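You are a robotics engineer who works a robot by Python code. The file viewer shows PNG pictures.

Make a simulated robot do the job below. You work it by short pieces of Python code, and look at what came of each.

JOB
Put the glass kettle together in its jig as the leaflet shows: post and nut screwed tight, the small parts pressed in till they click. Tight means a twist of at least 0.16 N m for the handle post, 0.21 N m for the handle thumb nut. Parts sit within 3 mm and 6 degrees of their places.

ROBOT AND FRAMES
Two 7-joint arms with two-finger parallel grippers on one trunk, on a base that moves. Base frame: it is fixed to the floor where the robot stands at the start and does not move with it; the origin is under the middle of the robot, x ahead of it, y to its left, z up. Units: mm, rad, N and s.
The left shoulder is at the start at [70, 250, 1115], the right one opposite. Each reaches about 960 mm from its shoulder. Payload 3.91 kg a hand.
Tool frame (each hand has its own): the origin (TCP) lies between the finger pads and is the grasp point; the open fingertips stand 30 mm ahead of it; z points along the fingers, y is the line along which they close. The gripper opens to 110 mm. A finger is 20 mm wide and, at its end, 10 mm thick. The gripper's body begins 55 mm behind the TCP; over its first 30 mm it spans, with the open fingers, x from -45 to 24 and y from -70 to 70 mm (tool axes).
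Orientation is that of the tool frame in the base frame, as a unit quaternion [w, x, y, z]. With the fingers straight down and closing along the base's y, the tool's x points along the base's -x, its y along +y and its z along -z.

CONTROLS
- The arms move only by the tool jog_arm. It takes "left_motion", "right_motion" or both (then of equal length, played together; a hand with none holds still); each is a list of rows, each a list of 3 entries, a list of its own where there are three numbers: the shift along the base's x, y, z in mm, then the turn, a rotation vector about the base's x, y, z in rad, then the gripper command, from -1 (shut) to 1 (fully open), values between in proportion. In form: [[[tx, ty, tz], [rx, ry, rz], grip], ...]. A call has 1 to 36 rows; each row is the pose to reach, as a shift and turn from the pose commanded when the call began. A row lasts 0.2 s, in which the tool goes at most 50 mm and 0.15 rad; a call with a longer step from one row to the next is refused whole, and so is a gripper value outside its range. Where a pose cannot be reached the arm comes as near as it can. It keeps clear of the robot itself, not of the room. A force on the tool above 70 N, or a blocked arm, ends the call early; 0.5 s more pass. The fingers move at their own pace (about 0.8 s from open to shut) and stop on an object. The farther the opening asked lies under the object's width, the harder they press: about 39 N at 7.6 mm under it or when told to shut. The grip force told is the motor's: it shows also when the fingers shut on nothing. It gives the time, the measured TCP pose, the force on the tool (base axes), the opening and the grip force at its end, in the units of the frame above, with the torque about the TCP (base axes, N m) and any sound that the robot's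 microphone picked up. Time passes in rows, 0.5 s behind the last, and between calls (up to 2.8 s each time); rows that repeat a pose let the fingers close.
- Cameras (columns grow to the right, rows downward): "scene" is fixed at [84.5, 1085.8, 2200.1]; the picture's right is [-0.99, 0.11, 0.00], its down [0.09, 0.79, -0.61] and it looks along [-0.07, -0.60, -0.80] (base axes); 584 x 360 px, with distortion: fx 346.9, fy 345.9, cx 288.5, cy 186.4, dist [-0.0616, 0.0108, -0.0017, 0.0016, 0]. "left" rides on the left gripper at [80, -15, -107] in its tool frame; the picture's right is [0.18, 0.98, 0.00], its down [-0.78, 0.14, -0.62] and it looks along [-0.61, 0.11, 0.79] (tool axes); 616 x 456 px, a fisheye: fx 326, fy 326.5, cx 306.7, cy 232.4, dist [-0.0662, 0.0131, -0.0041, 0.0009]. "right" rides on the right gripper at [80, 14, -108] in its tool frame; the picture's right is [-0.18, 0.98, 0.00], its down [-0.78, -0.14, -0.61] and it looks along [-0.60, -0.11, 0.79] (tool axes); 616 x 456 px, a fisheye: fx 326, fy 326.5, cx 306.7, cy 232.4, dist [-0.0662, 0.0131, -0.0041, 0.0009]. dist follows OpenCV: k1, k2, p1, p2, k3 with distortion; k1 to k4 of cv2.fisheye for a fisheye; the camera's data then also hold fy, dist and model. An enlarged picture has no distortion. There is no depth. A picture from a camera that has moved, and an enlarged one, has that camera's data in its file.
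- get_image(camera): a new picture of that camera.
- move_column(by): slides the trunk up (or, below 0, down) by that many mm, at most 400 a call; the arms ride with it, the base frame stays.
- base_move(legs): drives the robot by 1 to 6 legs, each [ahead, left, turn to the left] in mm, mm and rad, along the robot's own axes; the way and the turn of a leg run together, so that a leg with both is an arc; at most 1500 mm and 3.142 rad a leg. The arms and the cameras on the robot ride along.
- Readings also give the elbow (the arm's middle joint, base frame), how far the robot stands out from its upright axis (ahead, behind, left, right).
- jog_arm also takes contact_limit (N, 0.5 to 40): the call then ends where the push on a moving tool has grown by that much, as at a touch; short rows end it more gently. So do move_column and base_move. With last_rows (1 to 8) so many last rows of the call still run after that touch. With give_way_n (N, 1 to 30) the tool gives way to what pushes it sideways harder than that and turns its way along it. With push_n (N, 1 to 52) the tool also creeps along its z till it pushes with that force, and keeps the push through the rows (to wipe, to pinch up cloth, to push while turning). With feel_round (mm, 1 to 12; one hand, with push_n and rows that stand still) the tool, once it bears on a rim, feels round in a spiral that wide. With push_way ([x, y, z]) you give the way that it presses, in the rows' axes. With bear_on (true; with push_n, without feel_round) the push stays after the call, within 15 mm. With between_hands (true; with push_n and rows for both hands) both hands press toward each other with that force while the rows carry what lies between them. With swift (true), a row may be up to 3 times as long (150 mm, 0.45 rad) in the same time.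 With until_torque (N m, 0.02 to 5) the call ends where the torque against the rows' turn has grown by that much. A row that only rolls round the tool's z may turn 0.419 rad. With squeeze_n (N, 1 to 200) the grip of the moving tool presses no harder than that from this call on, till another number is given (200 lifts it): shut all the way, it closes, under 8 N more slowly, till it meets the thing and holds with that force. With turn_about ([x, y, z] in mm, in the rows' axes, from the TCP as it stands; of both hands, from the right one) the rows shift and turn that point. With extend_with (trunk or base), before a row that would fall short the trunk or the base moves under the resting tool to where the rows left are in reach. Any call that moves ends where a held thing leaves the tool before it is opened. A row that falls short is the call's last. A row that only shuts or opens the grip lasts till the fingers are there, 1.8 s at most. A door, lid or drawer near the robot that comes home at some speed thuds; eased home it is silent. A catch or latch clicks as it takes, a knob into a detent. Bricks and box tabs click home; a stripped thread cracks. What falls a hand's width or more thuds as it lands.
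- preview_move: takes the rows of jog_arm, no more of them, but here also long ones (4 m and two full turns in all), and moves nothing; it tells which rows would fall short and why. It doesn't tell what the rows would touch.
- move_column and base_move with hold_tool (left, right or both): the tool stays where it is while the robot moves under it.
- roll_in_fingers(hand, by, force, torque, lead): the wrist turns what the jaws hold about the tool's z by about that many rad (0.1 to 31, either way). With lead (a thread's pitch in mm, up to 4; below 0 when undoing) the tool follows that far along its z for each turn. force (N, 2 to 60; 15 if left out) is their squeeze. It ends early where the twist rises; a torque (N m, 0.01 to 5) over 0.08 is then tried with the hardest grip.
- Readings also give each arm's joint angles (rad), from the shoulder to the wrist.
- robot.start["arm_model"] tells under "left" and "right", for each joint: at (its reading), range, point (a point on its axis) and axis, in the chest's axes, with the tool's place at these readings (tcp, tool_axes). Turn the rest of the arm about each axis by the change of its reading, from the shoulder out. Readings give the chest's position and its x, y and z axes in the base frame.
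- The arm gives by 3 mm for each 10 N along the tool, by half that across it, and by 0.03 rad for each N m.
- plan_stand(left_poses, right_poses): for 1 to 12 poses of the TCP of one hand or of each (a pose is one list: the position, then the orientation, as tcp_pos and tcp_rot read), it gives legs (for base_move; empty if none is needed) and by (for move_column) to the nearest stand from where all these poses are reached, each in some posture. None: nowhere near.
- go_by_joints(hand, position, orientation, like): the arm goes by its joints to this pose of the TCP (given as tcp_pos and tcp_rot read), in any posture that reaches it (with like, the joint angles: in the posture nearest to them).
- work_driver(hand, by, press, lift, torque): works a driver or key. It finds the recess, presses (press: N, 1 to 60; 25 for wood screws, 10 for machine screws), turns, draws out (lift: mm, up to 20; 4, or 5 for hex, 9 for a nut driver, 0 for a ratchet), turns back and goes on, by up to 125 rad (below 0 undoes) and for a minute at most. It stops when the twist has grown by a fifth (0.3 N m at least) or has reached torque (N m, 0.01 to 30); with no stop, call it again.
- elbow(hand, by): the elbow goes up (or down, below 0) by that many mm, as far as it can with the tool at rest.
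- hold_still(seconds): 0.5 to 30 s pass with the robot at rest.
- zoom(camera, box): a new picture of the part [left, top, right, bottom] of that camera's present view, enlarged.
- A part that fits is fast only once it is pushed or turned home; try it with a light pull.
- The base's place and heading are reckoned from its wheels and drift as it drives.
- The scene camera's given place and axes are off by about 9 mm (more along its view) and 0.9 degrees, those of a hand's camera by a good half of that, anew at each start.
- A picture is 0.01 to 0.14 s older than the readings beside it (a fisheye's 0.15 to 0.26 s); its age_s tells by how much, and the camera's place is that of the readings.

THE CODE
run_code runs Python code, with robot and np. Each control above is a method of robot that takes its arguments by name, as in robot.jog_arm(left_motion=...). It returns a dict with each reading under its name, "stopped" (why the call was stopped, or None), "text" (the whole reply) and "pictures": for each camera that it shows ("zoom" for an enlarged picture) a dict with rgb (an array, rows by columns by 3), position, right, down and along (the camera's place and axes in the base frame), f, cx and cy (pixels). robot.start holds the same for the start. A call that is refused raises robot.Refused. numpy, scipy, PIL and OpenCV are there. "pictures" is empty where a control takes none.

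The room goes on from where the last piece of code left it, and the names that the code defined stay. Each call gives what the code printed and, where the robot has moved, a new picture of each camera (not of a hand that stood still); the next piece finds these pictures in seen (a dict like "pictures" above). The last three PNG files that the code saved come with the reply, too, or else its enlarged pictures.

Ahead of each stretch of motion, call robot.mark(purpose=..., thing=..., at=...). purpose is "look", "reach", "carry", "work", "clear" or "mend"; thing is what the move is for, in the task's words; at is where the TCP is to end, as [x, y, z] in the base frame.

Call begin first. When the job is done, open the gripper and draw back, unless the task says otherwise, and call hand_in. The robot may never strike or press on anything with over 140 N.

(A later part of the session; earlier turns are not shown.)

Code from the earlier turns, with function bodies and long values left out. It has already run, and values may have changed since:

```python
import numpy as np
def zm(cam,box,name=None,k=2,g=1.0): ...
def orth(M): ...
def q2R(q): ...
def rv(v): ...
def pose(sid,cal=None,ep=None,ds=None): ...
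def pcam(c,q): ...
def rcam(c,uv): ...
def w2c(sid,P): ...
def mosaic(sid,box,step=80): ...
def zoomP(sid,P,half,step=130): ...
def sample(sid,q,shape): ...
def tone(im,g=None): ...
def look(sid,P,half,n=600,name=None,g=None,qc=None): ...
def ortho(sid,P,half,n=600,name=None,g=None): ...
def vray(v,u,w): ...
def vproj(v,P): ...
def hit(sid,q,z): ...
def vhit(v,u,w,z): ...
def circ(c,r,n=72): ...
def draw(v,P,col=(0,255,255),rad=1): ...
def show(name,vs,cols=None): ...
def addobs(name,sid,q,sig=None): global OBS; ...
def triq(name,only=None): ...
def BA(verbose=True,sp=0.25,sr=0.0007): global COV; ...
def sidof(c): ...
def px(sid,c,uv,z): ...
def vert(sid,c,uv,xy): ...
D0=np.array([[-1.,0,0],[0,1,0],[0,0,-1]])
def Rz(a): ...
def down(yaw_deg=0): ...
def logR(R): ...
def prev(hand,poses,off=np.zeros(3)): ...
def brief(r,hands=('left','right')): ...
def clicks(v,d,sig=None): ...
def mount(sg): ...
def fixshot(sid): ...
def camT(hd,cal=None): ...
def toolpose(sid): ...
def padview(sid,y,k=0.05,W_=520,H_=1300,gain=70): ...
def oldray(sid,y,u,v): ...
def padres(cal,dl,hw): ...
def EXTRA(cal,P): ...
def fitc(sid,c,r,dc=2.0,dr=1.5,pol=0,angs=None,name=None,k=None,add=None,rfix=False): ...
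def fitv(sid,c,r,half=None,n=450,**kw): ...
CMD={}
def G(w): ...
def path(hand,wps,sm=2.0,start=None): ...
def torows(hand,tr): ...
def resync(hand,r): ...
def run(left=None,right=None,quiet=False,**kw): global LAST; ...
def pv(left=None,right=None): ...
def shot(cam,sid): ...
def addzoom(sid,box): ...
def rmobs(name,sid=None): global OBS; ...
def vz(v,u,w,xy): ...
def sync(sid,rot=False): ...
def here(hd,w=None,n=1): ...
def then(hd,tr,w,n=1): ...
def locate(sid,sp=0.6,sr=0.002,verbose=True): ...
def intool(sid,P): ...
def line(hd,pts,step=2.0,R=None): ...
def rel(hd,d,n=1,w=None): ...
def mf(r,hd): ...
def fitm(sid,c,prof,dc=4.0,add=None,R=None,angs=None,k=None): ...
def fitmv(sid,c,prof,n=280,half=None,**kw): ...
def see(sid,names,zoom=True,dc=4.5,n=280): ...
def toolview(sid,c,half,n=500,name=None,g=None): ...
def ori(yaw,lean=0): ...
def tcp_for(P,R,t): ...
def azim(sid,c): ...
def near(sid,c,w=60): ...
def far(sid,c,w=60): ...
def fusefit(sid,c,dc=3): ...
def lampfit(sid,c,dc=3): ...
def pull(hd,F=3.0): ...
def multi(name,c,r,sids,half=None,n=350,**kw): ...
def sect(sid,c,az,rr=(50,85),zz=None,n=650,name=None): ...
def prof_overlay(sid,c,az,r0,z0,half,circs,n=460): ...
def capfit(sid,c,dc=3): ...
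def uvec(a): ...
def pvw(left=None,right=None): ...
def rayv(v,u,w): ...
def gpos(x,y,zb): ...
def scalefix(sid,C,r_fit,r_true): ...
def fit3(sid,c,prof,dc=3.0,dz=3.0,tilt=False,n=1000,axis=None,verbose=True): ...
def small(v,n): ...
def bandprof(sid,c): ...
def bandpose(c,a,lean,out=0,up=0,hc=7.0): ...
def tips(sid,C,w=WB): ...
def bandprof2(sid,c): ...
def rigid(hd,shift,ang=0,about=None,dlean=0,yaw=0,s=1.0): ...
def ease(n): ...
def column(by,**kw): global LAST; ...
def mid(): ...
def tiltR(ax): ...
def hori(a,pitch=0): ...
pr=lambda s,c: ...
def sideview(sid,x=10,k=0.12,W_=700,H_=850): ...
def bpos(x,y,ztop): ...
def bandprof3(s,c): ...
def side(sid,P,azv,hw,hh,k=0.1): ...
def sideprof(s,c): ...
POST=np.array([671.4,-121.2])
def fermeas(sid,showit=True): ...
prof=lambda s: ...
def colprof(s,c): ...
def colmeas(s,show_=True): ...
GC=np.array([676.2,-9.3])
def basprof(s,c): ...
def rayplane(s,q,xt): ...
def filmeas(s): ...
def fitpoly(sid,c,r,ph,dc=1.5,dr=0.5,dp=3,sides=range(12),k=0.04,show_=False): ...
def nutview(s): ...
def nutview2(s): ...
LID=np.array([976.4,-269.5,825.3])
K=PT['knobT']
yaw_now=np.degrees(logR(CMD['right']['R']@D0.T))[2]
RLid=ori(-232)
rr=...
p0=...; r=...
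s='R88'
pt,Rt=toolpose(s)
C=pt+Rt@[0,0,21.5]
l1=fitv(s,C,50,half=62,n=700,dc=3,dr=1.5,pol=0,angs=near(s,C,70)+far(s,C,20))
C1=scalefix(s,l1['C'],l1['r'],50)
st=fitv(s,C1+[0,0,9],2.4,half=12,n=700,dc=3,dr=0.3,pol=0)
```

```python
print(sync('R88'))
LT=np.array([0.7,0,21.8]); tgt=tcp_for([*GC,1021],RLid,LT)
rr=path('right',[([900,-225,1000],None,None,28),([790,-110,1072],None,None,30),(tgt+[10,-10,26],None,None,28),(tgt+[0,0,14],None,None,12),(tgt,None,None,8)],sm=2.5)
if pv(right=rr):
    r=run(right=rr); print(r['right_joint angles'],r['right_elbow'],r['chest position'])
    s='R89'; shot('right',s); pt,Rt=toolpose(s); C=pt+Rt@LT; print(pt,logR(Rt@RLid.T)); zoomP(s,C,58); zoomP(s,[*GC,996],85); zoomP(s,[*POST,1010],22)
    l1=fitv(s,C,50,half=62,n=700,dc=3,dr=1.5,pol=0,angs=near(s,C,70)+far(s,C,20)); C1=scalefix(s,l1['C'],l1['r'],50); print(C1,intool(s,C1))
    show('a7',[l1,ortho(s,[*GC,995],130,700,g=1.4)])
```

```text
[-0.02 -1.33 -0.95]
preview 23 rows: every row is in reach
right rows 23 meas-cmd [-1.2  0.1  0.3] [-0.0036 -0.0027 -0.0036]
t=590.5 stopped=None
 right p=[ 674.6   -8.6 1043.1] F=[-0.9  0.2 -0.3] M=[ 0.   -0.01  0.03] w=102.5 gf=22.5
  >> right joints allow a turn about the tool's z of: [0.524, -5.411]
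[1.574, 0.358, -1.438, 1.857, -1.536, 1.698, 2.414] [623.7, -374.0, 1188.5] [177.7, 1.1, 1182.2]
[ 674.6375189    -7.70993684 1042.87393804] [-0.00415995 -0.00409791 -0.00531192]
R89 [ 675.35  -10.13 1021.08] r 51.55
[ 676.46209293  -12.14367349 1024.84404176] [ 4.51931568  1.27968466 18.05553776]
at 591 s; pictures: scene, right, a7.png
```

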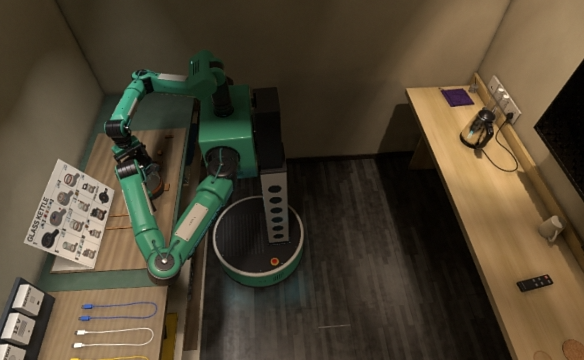

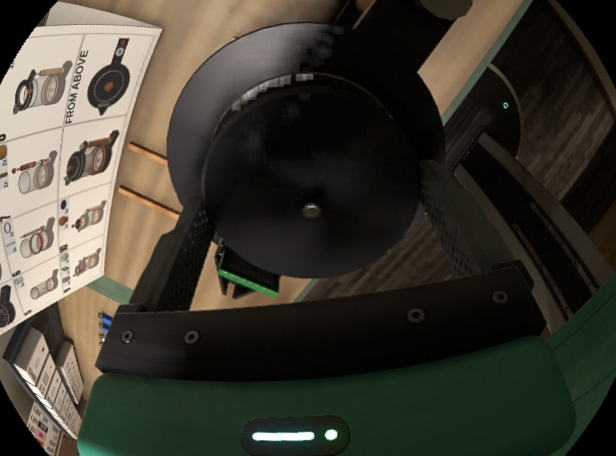

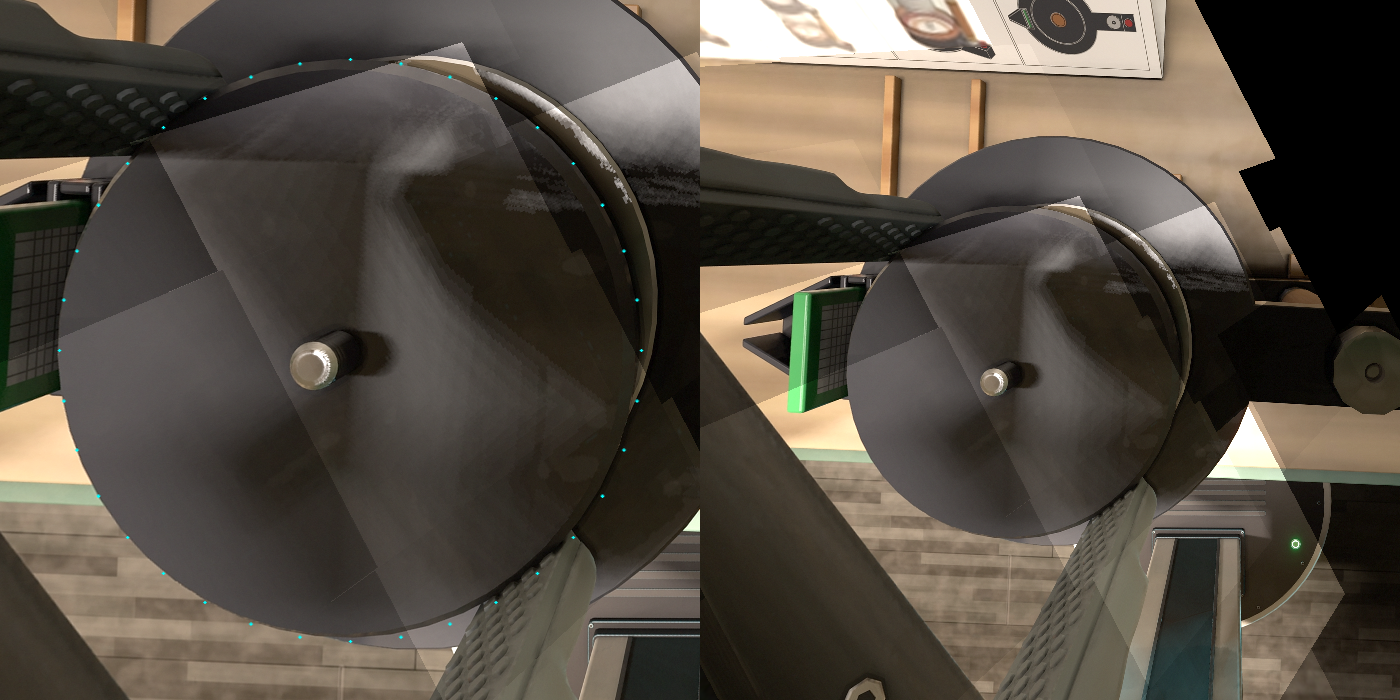

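```python
s='R89'; C=pt+Rt@LT; print(C)
st=fitv(s,C+[0,0,9],2.4,half=12,n=460,dc=2,dr=0.2,pol=0); print(intool(s,st['C']))
c1=fitv(s,[*GC,995],75.4,half=85,n=460,dc=4,dr=1.5,pol=0,angs=[(-70,42),(58,66),(218,255)])
c2=fitv(s,[*GC,995],76.2,half=85,n=460,dc=4,dr=1.5,pol=1,angs=[(-20,42),(58,66),(218,252),(165,182)])
o=fitv(s,[*GC,998],50.5,half=60,n=460,dc=4,dr=0.1,pol=0,angs=[(-100,-10)],rfix=True)
show('a7',[st,c1,c2,o],2)
```

```text
[ 675.15463009   -8.35474051 1021.07836913]
R89 [ 675.17   -8.34 1030.08] r 2.22
[ 0.74882124 -0.03245262 12.80015187]
R89 [679.79 -10.4  995.  ] r 76.09
R89 [679.76 -10.37 995.  ] r 76.09
R89 [679.55 -11.62 998.  ] r 50.50
at 591 s; pictures: a7.png
```

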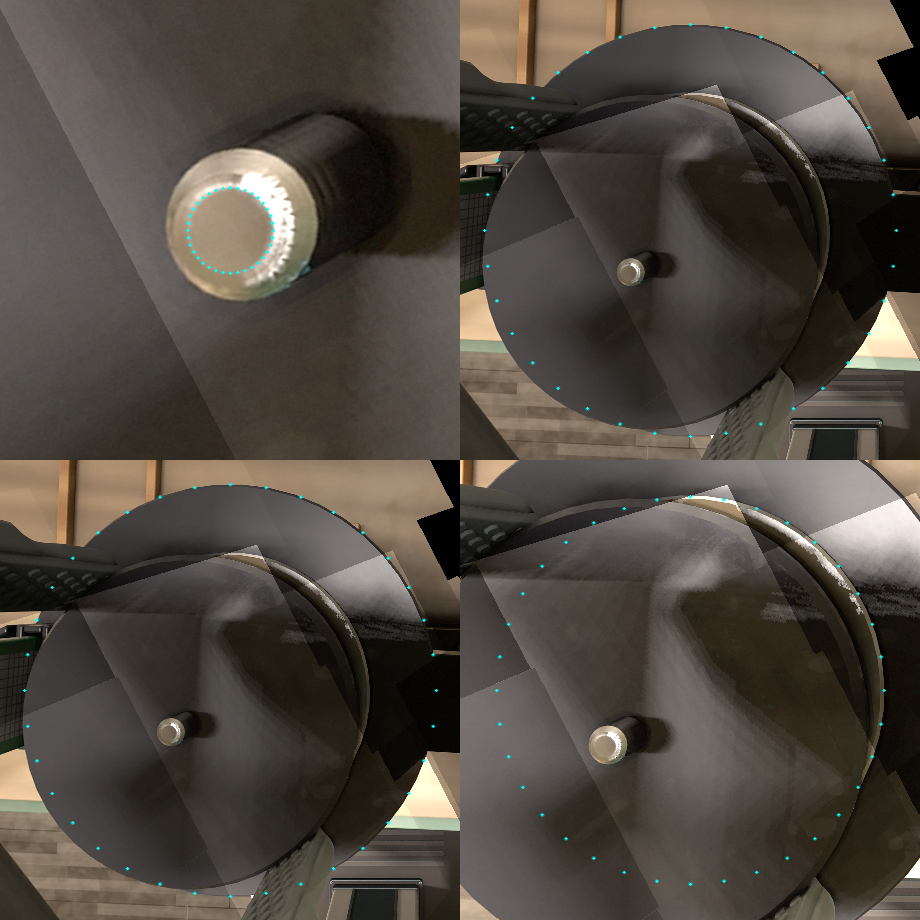

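```python
p0=CMD['right']['p'].copy()
r=run(right=line('right',[p0+[4.2,-2.2,-3.0]],1.6),contact_limit=4)
def lidmeas(s):
    shot('right',s); pt,Rt=toolpose(s); C=pt+Rt@LT; print(pt,logR(Rt@RLid.T),'lid',C); zoomP(s,[*GC,996],85)
    c2=fitv(s,[679,-10,995],76.1,half=85,n=700,dc=4,dr=1.5,pol=1,angs=[(-20,42),(58,66),(218,252),(165,182)])
    o=fitv(s,[679,-10,998],50.5,half=60,n=700,dc=4,dr=0.1,pol=0,angs=[(-100,-10)],rfix=True)
    show('a7',[c2,o])
lidmeas('R90')
```

```text
right rows 4 meas-cmd [-0.5  1.3  0.3] [-0.0036 -0.0027 -0.0036]
t=591.6 stopped=None
 right p=[ 679.5   -9.6 1040.1] F=[-0.9 -0.5 -0.1] M=[-0.01  0.01  0.03] w=102.5 gf=22.8
  >> right joints allow a turn about the tool's z of: [0.524, -5.411]
[ 679.55492034   -9.71193192 1039.16709649] [-0.00285971 -0.00428272 -0.00412842] lid [ 680.07682906  -10.32784305 1017.37080633]
R90 [680.92  -9.84 995.  ] r 75.47
R90 [680.62 -10.71 998.  ] r 50.50
at 592 s; pictures: scene, right, a7.png
```

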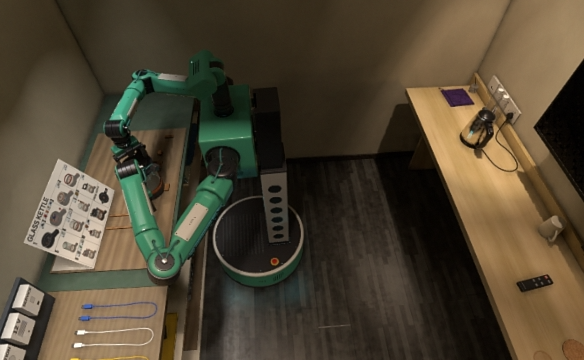

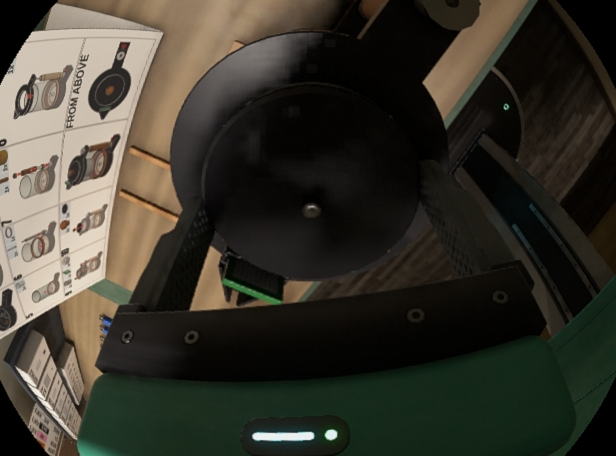

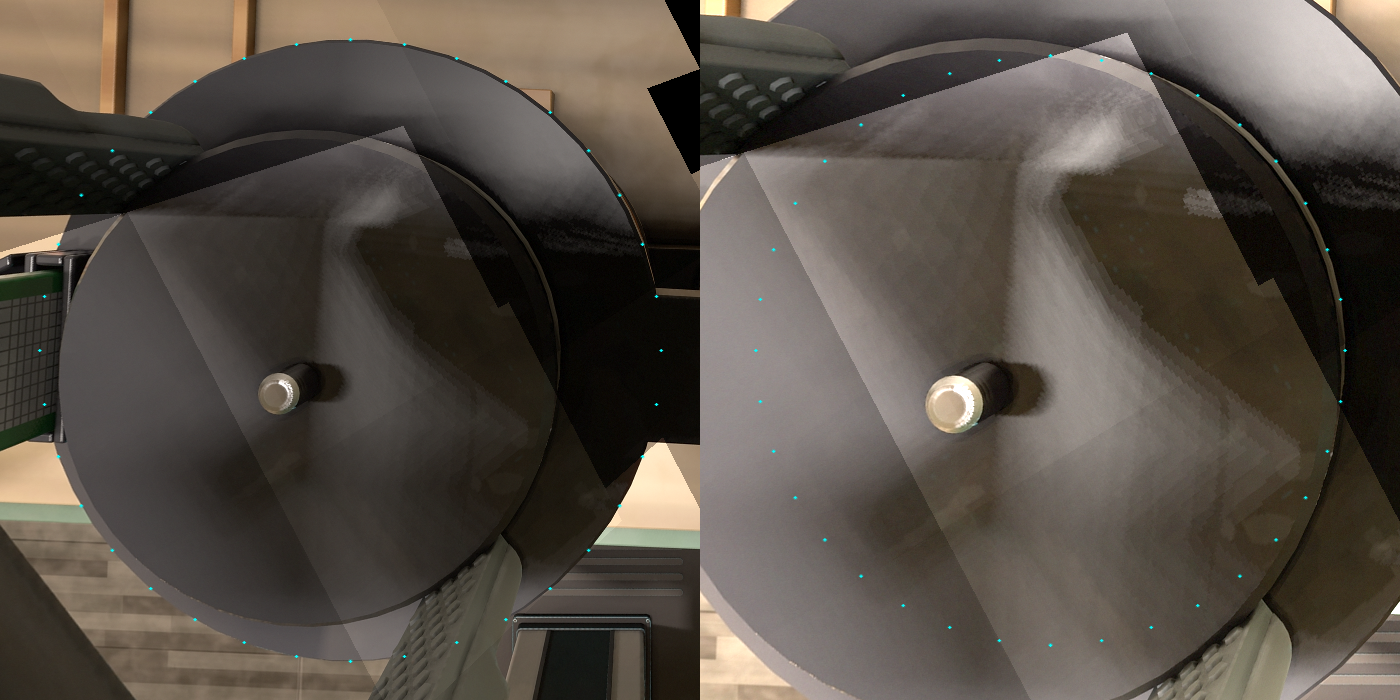

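```python
p0=CMD['right']['p'].copy(); d=np.array([0.2,0.1,0])
rr=[(p0+d-[0,0,z],RLid,-1.0) for z in np.arange(1.5,15.1,1.5)]
r=run(right=rr,contact_limit=4)
lidmeas('R91')
```

```text
right rows 10 meas-cmd [0.2 1.1 3.9] [-0.0036 -0.0027 -0.0036]
t=594.1 stopped=stopped in row 10 (right hand): the force on the tool changed by as much as was asked; the commanded pose now lies on the row's line, as far along as the tool got
 right p=[ 680.4   -9.7 1028.7] F=[ 0.2  0.  -0.4] M=[ 0.02 -0.04 -0.01] w=102.5 gf=22.5
  >> right joints allow a turn about the tool's z of: [0.524, -5.236] | stopped in row 10 (right hand): the force on the tool changed by as much as was asked; the commanded pose now lies on the row's line, as far along as the tool got
[ 679.72112881   -9.83863403 1028.19335873] [-0.00385273 -0.00633625 -0.0028949 ] lid [ 680.28848505  -10.47566613 1006.39881132]
R91 [679.35  -9.69 995.  ] r 75.55
R91 [682.16  -8.95 998.  ] r 50.50
at 594 s; pictures: scene, right, a7.png
```

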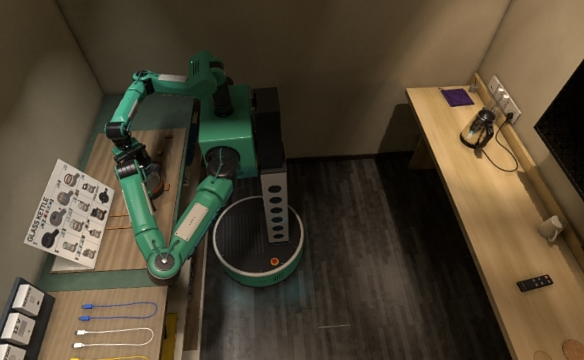

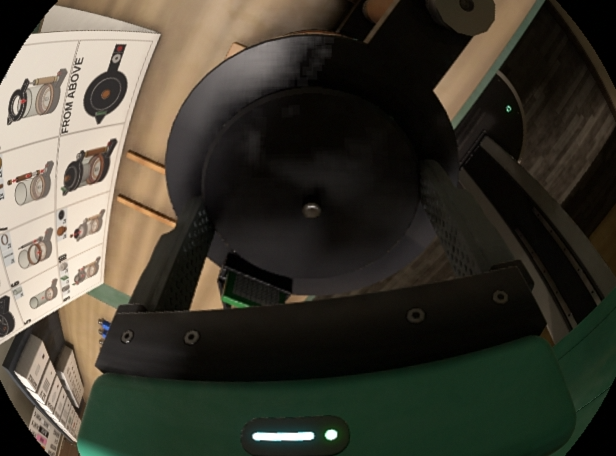

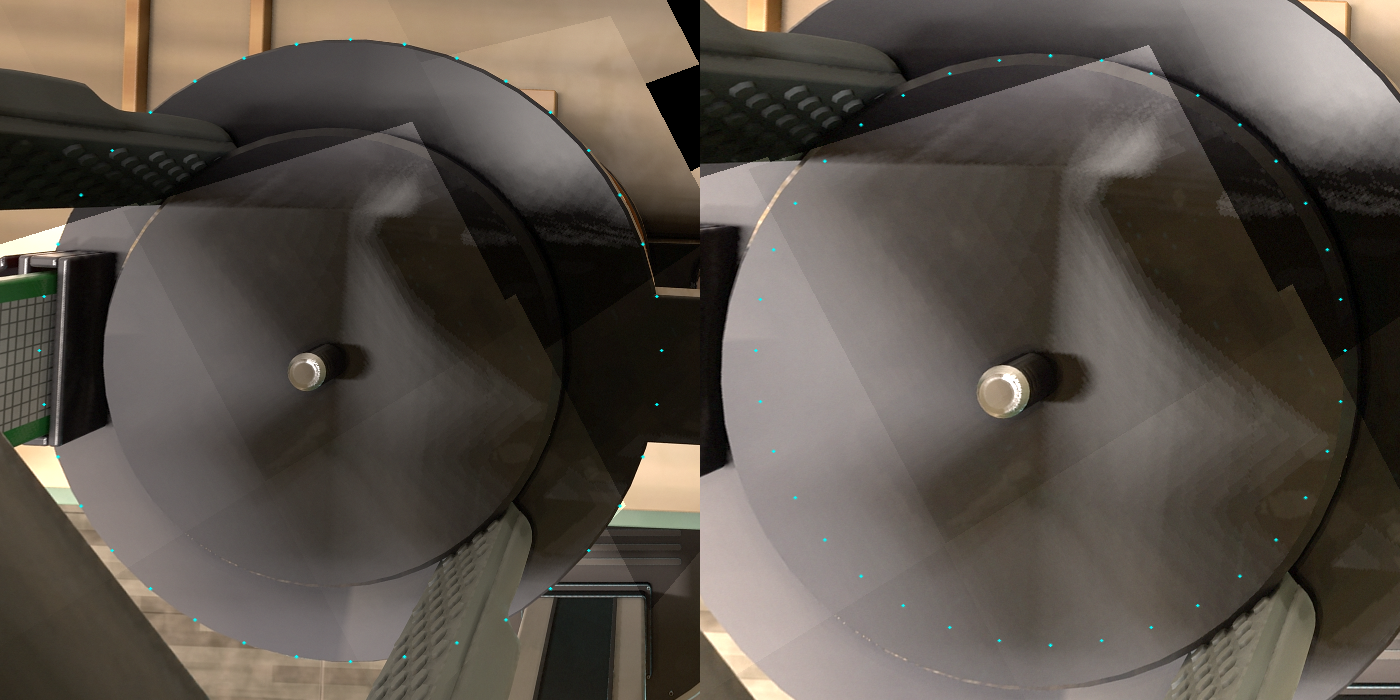

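```python
robot.mark(purpose="clear",thing="lid",at=[680,-10,1068])
CMD['right']['R']=RLid.copy()
r=run(right=here('right',110))
p0=CMD['right']['p'].copy()
robot.mark(purpose="reach",thing="wooden knob",at=[647,-238.7,848])
rr=path('right',[(p0+[0,0,44],None,110,14),([655,-205,1070],None,60,42),([647.5,-238.7,985],None,46,38),([647.5,-238.7,885],None,46,36),([647.5,-238.7,858],None,46,12)])
if pv(right=rr):
    r=run(right=rr); print(r['right_joint angles'],r['right_elbow'],r['chest position'])
    s='R92'; shot('right',s); pt,Rt=toolpose(s); print(pt,logR(Rt@RLid.T)); zoomP(s,K,24); zoomP(s,[670,-130,840],50)
    k1=fitv(s,K-[0,0,3.3],15,half=20,n=700,dc=4,dr=0.8,pol=0,angs=far(s,K,100)); print(intool(s,k1['C']))
    show('a7',[k1,look(s,[660,-170,840],90,700)])
```

```text
right rows 1 meas-cmd [0.  0.1 0.1] [-0.0036 -0.0027 -0.0036]
t=594.4 stopped=None
 right p=[ 680.4   -9.6 1028.8] F=[-0.5  0.9 -0.9] M=[-0.02 -0.02  0.01] w=110.1 gf=0.0
  >> right joints allow a turn about the tool's z of: [0.524, -5.236]
preview 18 rows: every row is in reach
right rows 18 meas-cmd [-0.3  0.2  1.3] [-0.0009 -0.0018 -0.0036]
t=599.1 stopped=None
 right p=[ 647.2 -238.5  859.3] F=[-0.5  0.4 -0.3] M=[-0.01  0.01  0.01] w=46.0 gf=0.1
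  >> right joints allow a turn about the tool's z of: [0.873, -5.061]
[1.241, 0.955, -1.56, 2.089, -1.871, 1.44, 2.063] [477.6, -565.7, 1102.7] [178.0, -1.0, 1183.9]
[ 647.33693513 -238.38376357  858.09272042] [-0.00095443 -0.00389481 -0.00281975]
R92 [ 646.56 -235.75  825.8 ] r 15.11
[-2.65666471 -0.92377072 32.28691736]
at 599 s; pictures: scene, right, a7.png
```

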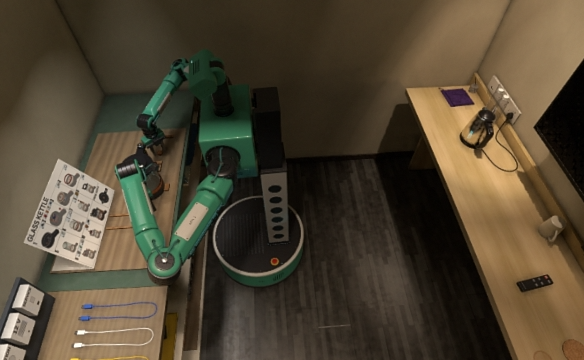

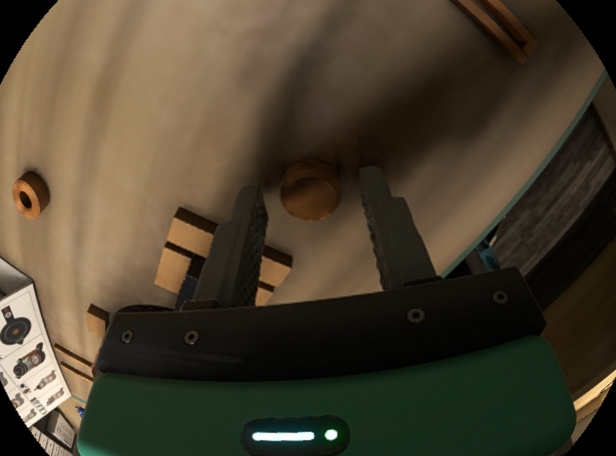

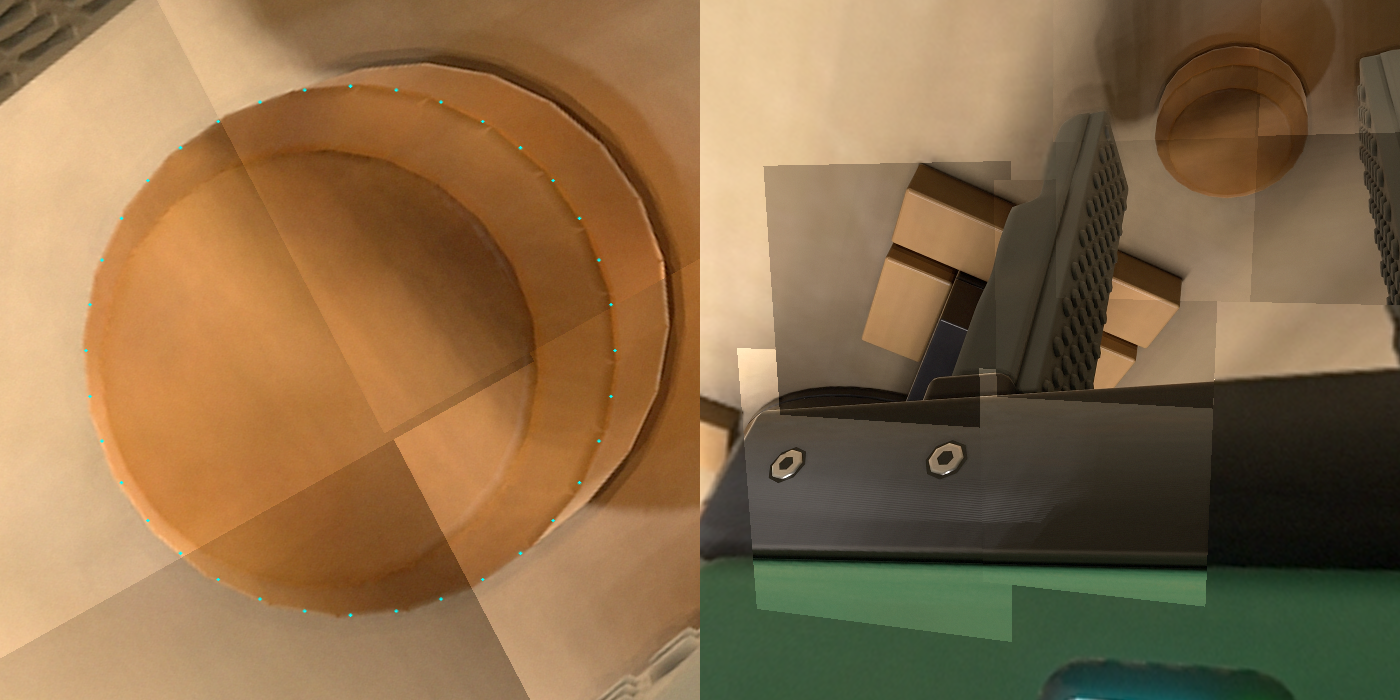

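```python
print(sync('R92'))
p0=CMD['right']['p'].copy()
r=run(right=line('right',[p0+[-0.3,2.0,-11]],3.0),contact_limit=4)
r=run(right=here('right',0),squeeze_n=25)
def knobmeas(s,show_=True):
    pt,Rt=toolpose(s); C=pt+Rt@[0,0,20.5]; zoomP(s,C,22)
    k1=fitv(s,C,15,half=20,n=700,dc=2.5,dr=0.5,pol=0,angs=far(s,C,65)+near(s,C,55)); C1=scalefix(s,k1['C'],k1['r'],15); print(intool(s,k1['C']).round(2),intool(s,C1).round(2))
    return k1,intool(s,C1)
s='R93'; shot('right',s); k1,KT=knobmeas(s)
kk=[fitv(s_,K-[0,0,3.3],15,half=20,n=350,dc=2,dr=0.5,pol=0,angs=far(s_,K,80)+near(s_,K,55),add='kn15') for s_ in('R47','R48','R56','R66')]; print(triq('kn15'))
show('a7',[k1['im'],np.vstack([np.hstack([kk[0]['im'],kk[1]['im']]),np.hstack([kk[2]['im'],kk[3]['im']])])])
```

```text
[-0.16  0.32  0.09]
right rows 4 meas-cmd [-0.2 -0.3  0.3] [-0.0009 -0.0018 -0.0036]
t=600.3 stopped=None
 right p=[ 646.8 -236.7  847.4] F=[ 0.1 -1.2  0.6] M=[0.   0.01 0.02] w=46.0 gf=0.2
  >> right joints allow a turn about the tool's z of: [0.873, -5.061]
right rows 1 meas-cmd [0.3 0.1 0.3] [-0.0009 -0.0018 -0.0036]
t=601.4 stopped=None
 right p=[ 647.3 -236.3  847.4] F=[ 0.9  0.2 -0.8] M=[ 0.03 -0.05 -0.02] w=28.6 gf=22.5
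  >> right joints allow a turn about the tool's z of: [0.873, -5.061]
R93 [ 646.43 -235.85  826.5 ] r 15.11
[-0.82 -0.19 20.5 ] [-0.25 -0.09 19.6 ]
R47 [ 648.09 -240.71  825.8 ] r 14.69
R48 [ 644.88 -236.68  825.8 ] r 15.15
R56 [ 647.29 -238.7   825.8 ] r 15.10
R66 [ 647.11 -238.46  825.8 ] r 14.94
(array([ 646.87849392, -239.04384984,  826.51329795]), {'R47': 2.12, 'R48': 1.77, 'R56': 0.41, 'R66': 0.29})
at 601 s; pictures: scene, right, a7.png
```

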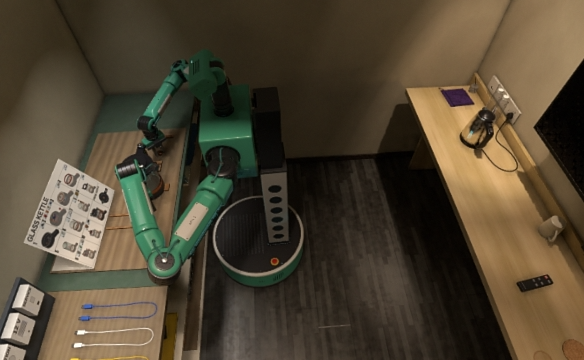

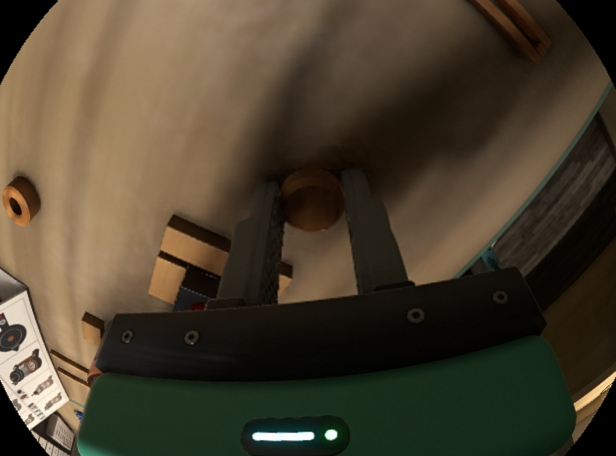

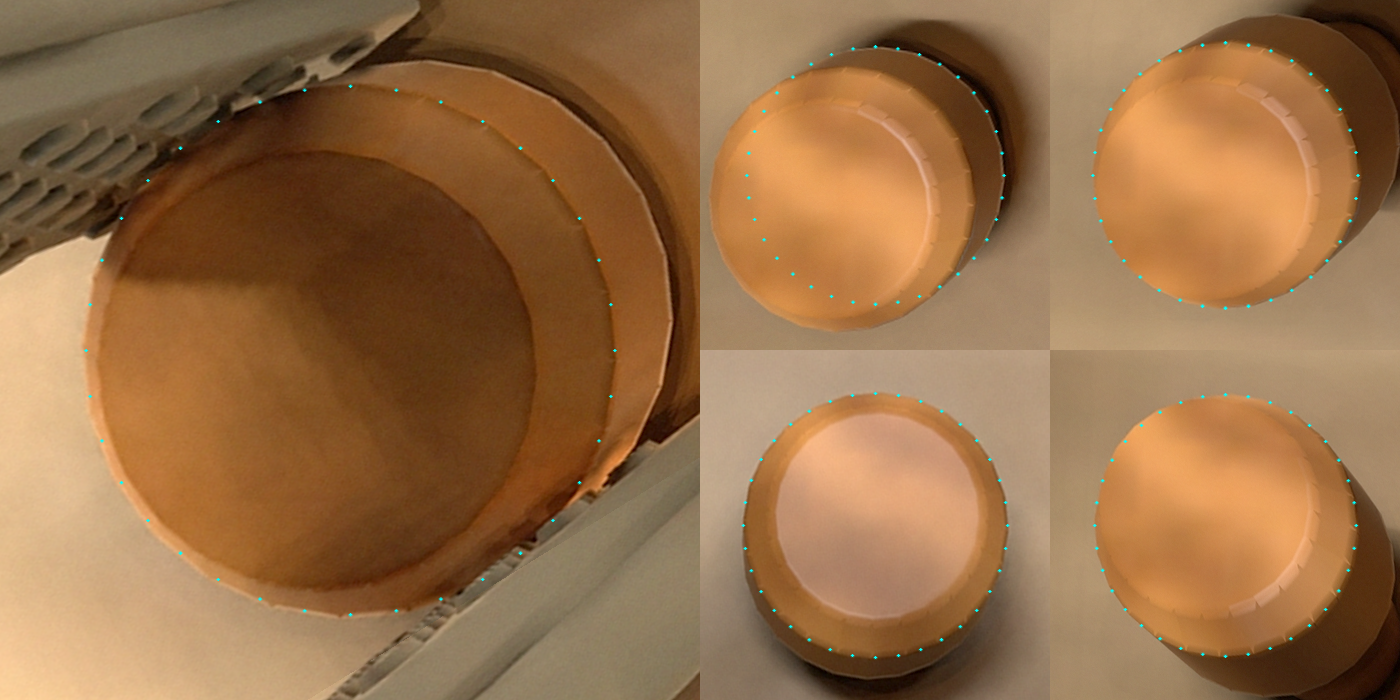

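```python
print(sync('R93'))
KT=np.array([-0.25,-0.05,19.6])
robot.mark(purpose="carry",thing="wooden knob",at=[679.8,-10.2,1046])
p0=CMD['right']['p'].copy()
rr=path('right',[(p0+[0,0,25],None,None,9),([650,-225,1045],None,None,30),([665,-130,1080],None,None,30),([678,-22,1076],None,None,30),([679.6,-10.2,1060],None,None,10)],sm=2.5)
if pv(right=rr):
    r=run(right=rr); print(r['right_joint angles'],r['right_elbow'],r['chest position'])
    s='R94'; shot('right',s); pt,Rt=toolpose(s); print(pt,logR(Rt@RLid.T)); zoomP(s,[680,-10,1000],85); k1,_=knobmeas(s)
    l1=fitv(s,[680,-10,1006],50,half=62,n=700,dc=4,dr=1.2,pol=0,angs=[(-130,-20),(-15,25),(90,170)])
    show('a7',[k1,l1])
```

```text
[-0.24 -0.17 -0.1 ]
preview 21 rows: every row is in reach
right rows 21 meas-cmd [-1.1  1.   0.9] [-0.0018  0.0009 -0.0036]
t=606.1 stopped=None
 right p=[ 678.5   -9.2 1060.9] F=[0. 0. 0.] M=[ 0.02 -0.03 -0.03] w=28.6 gf=22.8
  >> right joints allow a turn about the tool's z of: [0.524, -5.236]
[1.59, 0.358, -1.408, 1.84, -1.511, 1.728, 2.396] [622.2, -373.3, 1190.0] [178.9, -0.4, 1181.8]
[ 678.5954447    -9.27925432 1059.89617079] [-0.0008301  -0.00127136 -0.00003108]
R94 [ 678.26   -8.43 1039.4 ] r 15.19
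[-0.9  -0.25 20.5 ] [ 0.08 -0.09 18.97]
R94 [ 679.44   -9.1  1006.  ] r 50.46
at 606 s; pictures: scene, right, a7.png
```

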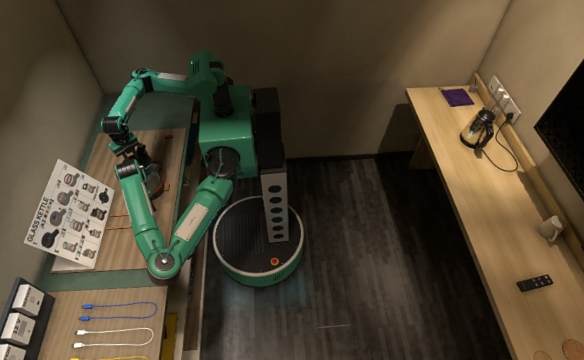

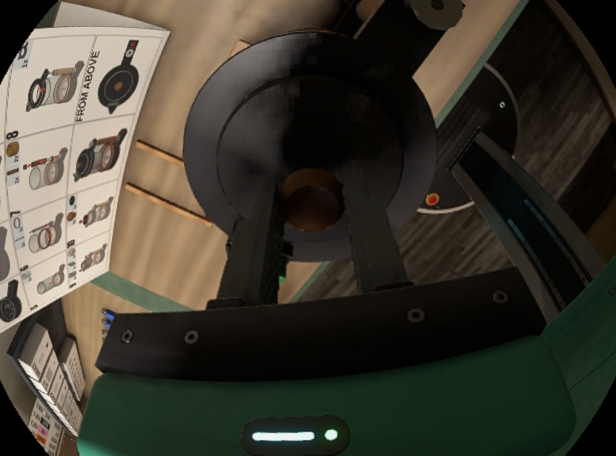

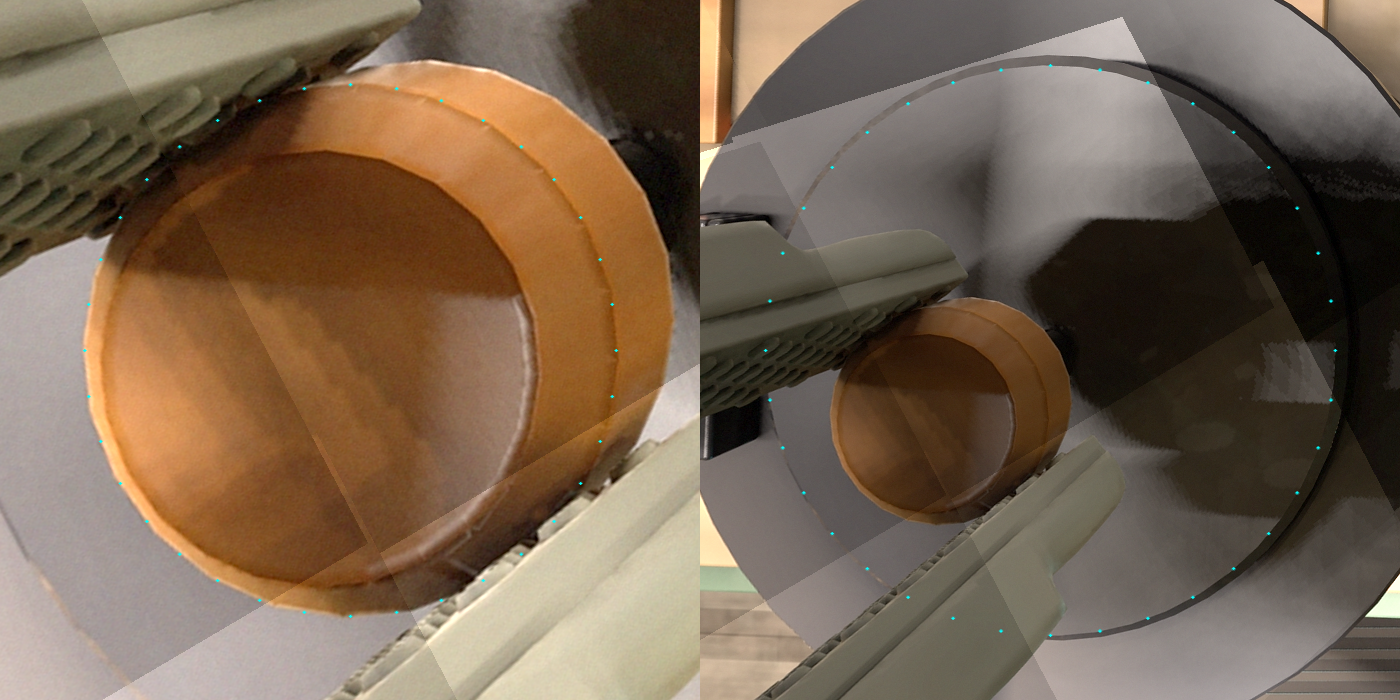

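```python
robot.mark(purpose="work",thing="wooden knob",at=[679.7,-9.6,1046])
p0=CMD['right']['p'].copy(); d=np.array([1.0,-0.4,0])
rr=[(p0+d-[0,0,z],RLid,-1.0) for z in np.r_[1,2,np.arange(3.3,19,1.3)]]
r=run(right=rr,contact_limit=7)
def kview(s):
    shot('right',s); pt,Rt=toolpose(s); print(pt,logR(Rt@RLid.T)); zoomP(s,[680,-10,1000],85)
    l1=fitv(s,[680,-10,1006],50,half=62,n=700,dc=4,dr=1.2,pol=0,angs=[(-130,-20),(-15,25),(90,170)]); C1=scalefix(s,l1['C'],l1['r'],50); print('lid',C1,intool(s,C1))
    show('a7',[l1])
kview('R95')
```

```text
right rows 15 meas-cmd [-0.6 -0.5  7.5] [-0.0018  0.0009 -0.0036]
t=609.6 stopped=stopped in row 15 (right hand): the force on the tool changed by as much as was asked; the commanded pose now lies on the row's line, as far along as the tool got
 right p=[ 680.   -11.1 1048.6] F=[ 0.4 -0.2  1. ] M=[-0.04  0.03  0.01] w=28.6 gf=22.5
  >> right joints allow a turn about the tool's z of: [0.524, -5.236] | stopped in row 15 (right hand): the force on the tool changed by as much as was asked; the commanded pose now lies on the row's line, as far along as the tool got
[ 679.87270321  -10.32797303 1047.40498934] [-0.00130474  0.00010352 -0.00145151]
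R95 [ 679.34  -10.11 1006.  ] r 50.58
lid [ 679.78046195  -10.90830282 1007.64552401] [ 0.36276982  0.39423829 39.76019804]
at 610 s; pictures: scene, right, a7.png
```

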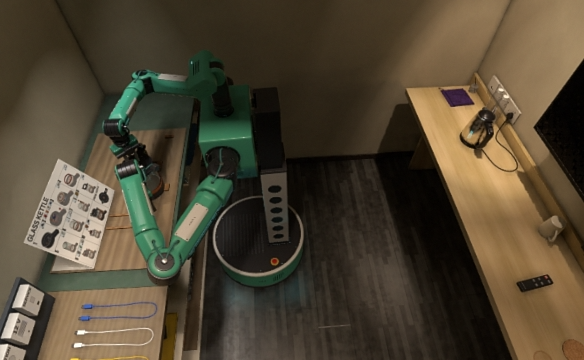

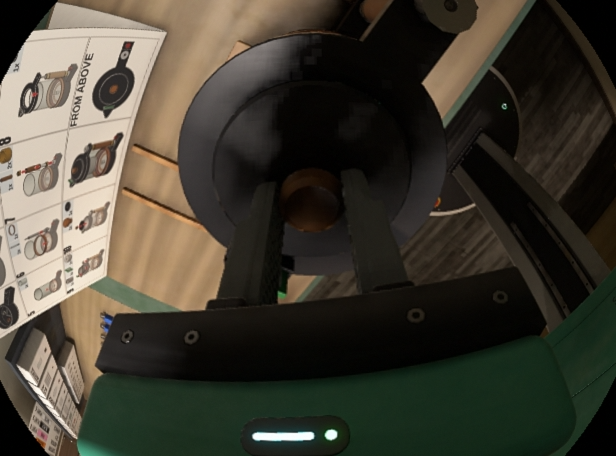

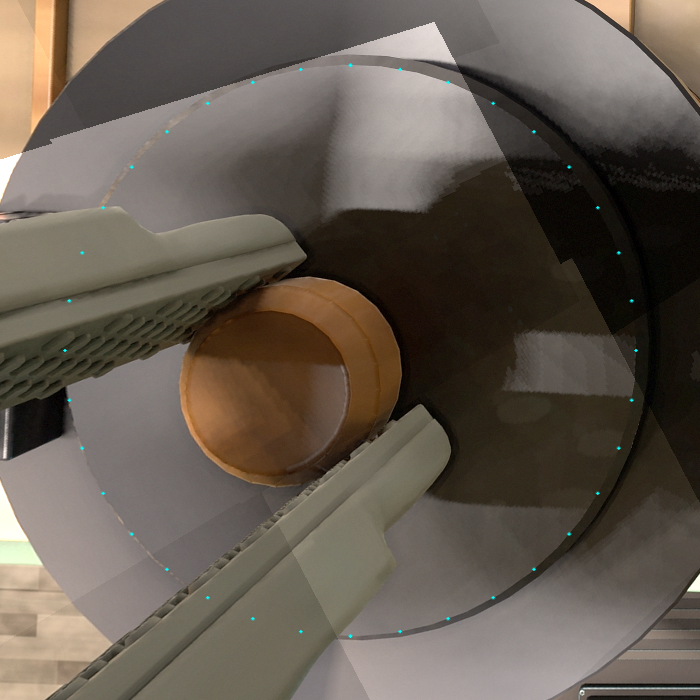

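```python
CMD['right']['R']=RLid.copy(); p0=CMD['right']['p'].copy()
rr=[(p0-[0,0,z],RLid,-1.0) for z in (1,2,3,4,5,6,7,7,7,7)]
r=run(right=rr,contact_limit=20); print(mf(r,'right'))
kview('R96')
```

```text
right rows 10 meas-cmd [0.9 1.8 4.7] [-0.0009 -0.0018 -0.0036]
t=611.7 stopped=None
 right p=[ 680.9   -9.3 1046.3] F=[ 0.3 -1.3 13.5] M=[-0.04 -0.01  0.02] w=28.6 gf=22.7
  >> right joints allow a turn about the tool's z of: [0.524, -5.236] | heard: snap
[0.05, -1.34, 14.13]
[ 680.31357298   -9.02535761 1045.24243993] [-0.00139344 -0.00039318 -0.00184551]
R96 [ 680.44   -9.11 1006.  ] r 50.26
lid [ 680.63712504   -9.47651047 1006.74472606] [ 0.50314191  0.00071948 38.49842913]
at 612 s; pictures: scene, a7.png
```

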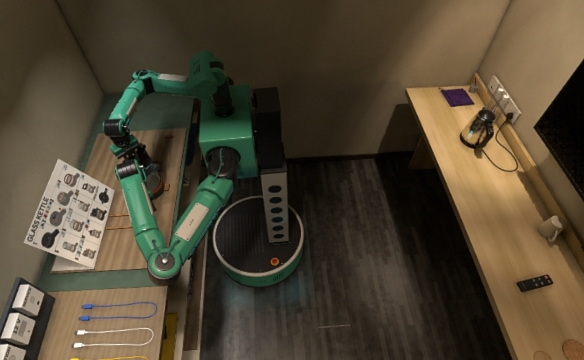

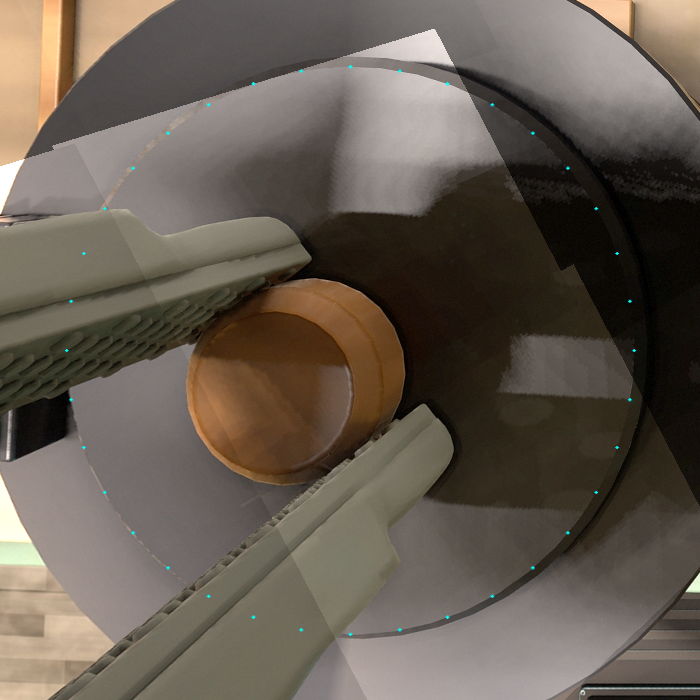

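```python
p0=CMD['right']['p'].copy()
r=run(right=[(p0+[0,0,z],RLid,-1.0) for z in (3,5.5,7.5,8,8,8)]); print(mf(r,'right'))
kview('R97')
s='R97'; c2=fitv(s,[680,-10,995],76.1,half=85,n=700,dc=4,dr=1.5,pol=1,angs=[(-20,42),(58,66),(218,252),(165,182)]); print(intool(s,scalefix(s,c2['C'],c2['r'],76)))
s='R96'; c2=fitv(s,[680,-10,995],76.1,half=85,n=700,dc=4,dr=1.5,pol=1,angs=[(-20,42),(58,66),(218,252),(165,182)]); print(intool(s,scalefix(s,c2['C'],c2['r'],76)))
```

```text
right rows 6 meas-cmd [ 0.5  1.7 -0.6] [-0.0018  0.0009 -0.0036]
t=613.8 stopped=None
 right p=[ 680.5   -9.4 1049. ] F=[-0.1  0.1 -0.8] M=[ 0.03 -0.01  0.05] w=28.6 gf=22.8
  >> right joints allow a turn about the tool's z of: [0.524, -5.236]
[0.12, -0.01, -0.95]
[ 680.62890487   -9.81384003 1048.46393608] [-0.0013971   0.00075127  0.00018784]
R97 [ 679.79   -8.35 1006.  ] r 51.38
lid [ 680.84331117  -10.25484146 1009.90151865] [ 0.45488335  0.04664213 38.56282401]
R97 [678.82  -8.69 995.  ] r 75.99
[-2.04571424  0.64806088 53.48942839]
R96 [678.99  -8.59 995.  ] r 75.77
[-1.46488838  0.71469758 50.69699914]
at 614 s; pictures: scene, a7.png
```

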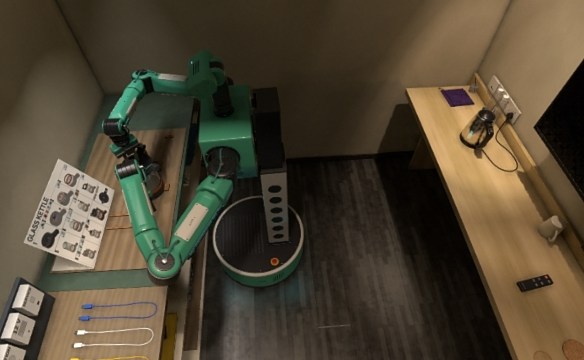

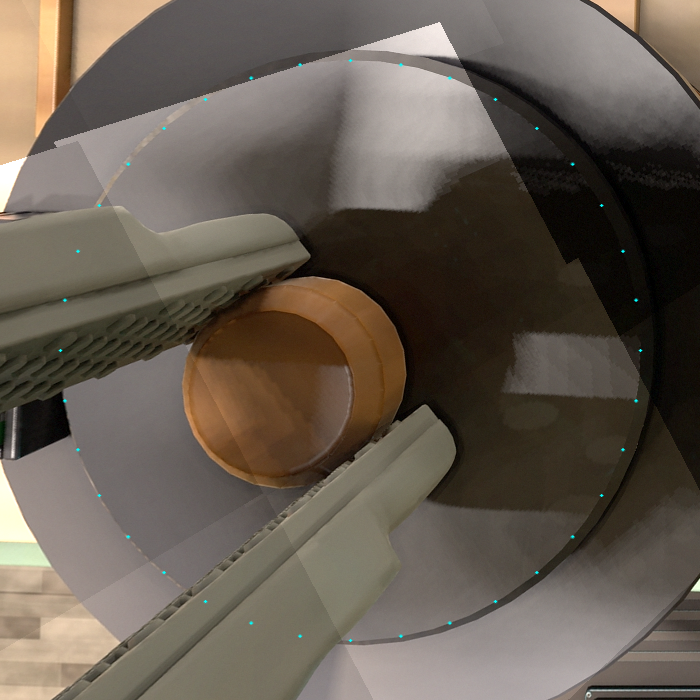

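```python
vs=[]
for s in('R97','R96'):
    c=np.array([679,-9,995.])
    v=fit3(s,c,[(75.2,0,0,[(-70,0)]),(76,-0.8,0,[(-70,20)]),(75.7,-0.4,0,[(25,75),(150,250)])],dc=3,dz=3,n=1000); 
    pt,Rt=toolpose(s); Cl=pt+Rt@[0.48,0,38.5]
    w=fit3(s,Cl,[(50,0,0,[(-110,30)]),(52,-2,0,[(-110,30)]),(50.3,-0.2,0,[(45,65),(100,150)])],dc=2,dz=2,n=1000)
    print('lid - collar',(w['C']-v['C']).round(2)); vs+=[small(v,700),small(w,700)]
show('a7',vs[:2])
```

```text
R97 C [678.74  -8.74 995.86] d [-0.26  0.26  0.86] axis  score 0.556
R97 C [ 680.87  -10.24 1009.7 ] d [-0.02  0.01 -0.26] axis  score 0.325
lid - collar [ 2.13 -1.5  13.84]
R96 C [678.73  -8.41 995.52] d [-0.27  0.59  0.52] axis  score 0.556
R96 C [ 680.62   -9.47 1006.48] d [ 0.   -0.01 -0.27] axis  score 0.338
lid - collar [ 1.89 -1.06 10.96]
at 614 s; pictures: a7.png
```

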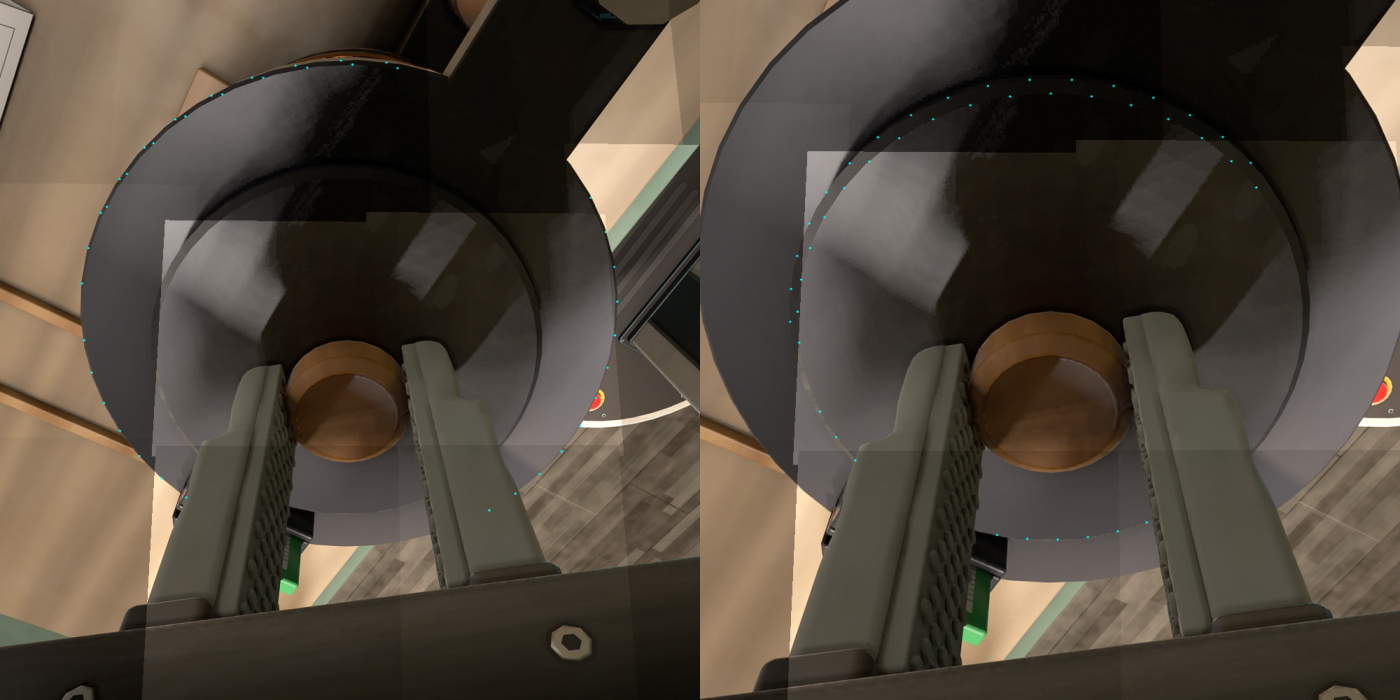

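```python
s='L55'; shot('left',s); zoomP(s,[676,-9,850],100); zoomP(s,[678,-9,980],90); zoomP(s,[740,170,812],70)
zoomP('R97',[735,-50,850],60); zoomP('R97',[770,-10,815],40)
show('a7',[look(s,[676,0,900],150,700),look('R97',[735,-45,850],70,700,g=1.2)])
print(pose(s)[0],pose('R97')[0])
```

```text
[ 508.72146125  216.83022443 1197.68894499] [ 719.23644459  -79.52180375 1151.77492428]
at 614 s; pictures: a7.png
```

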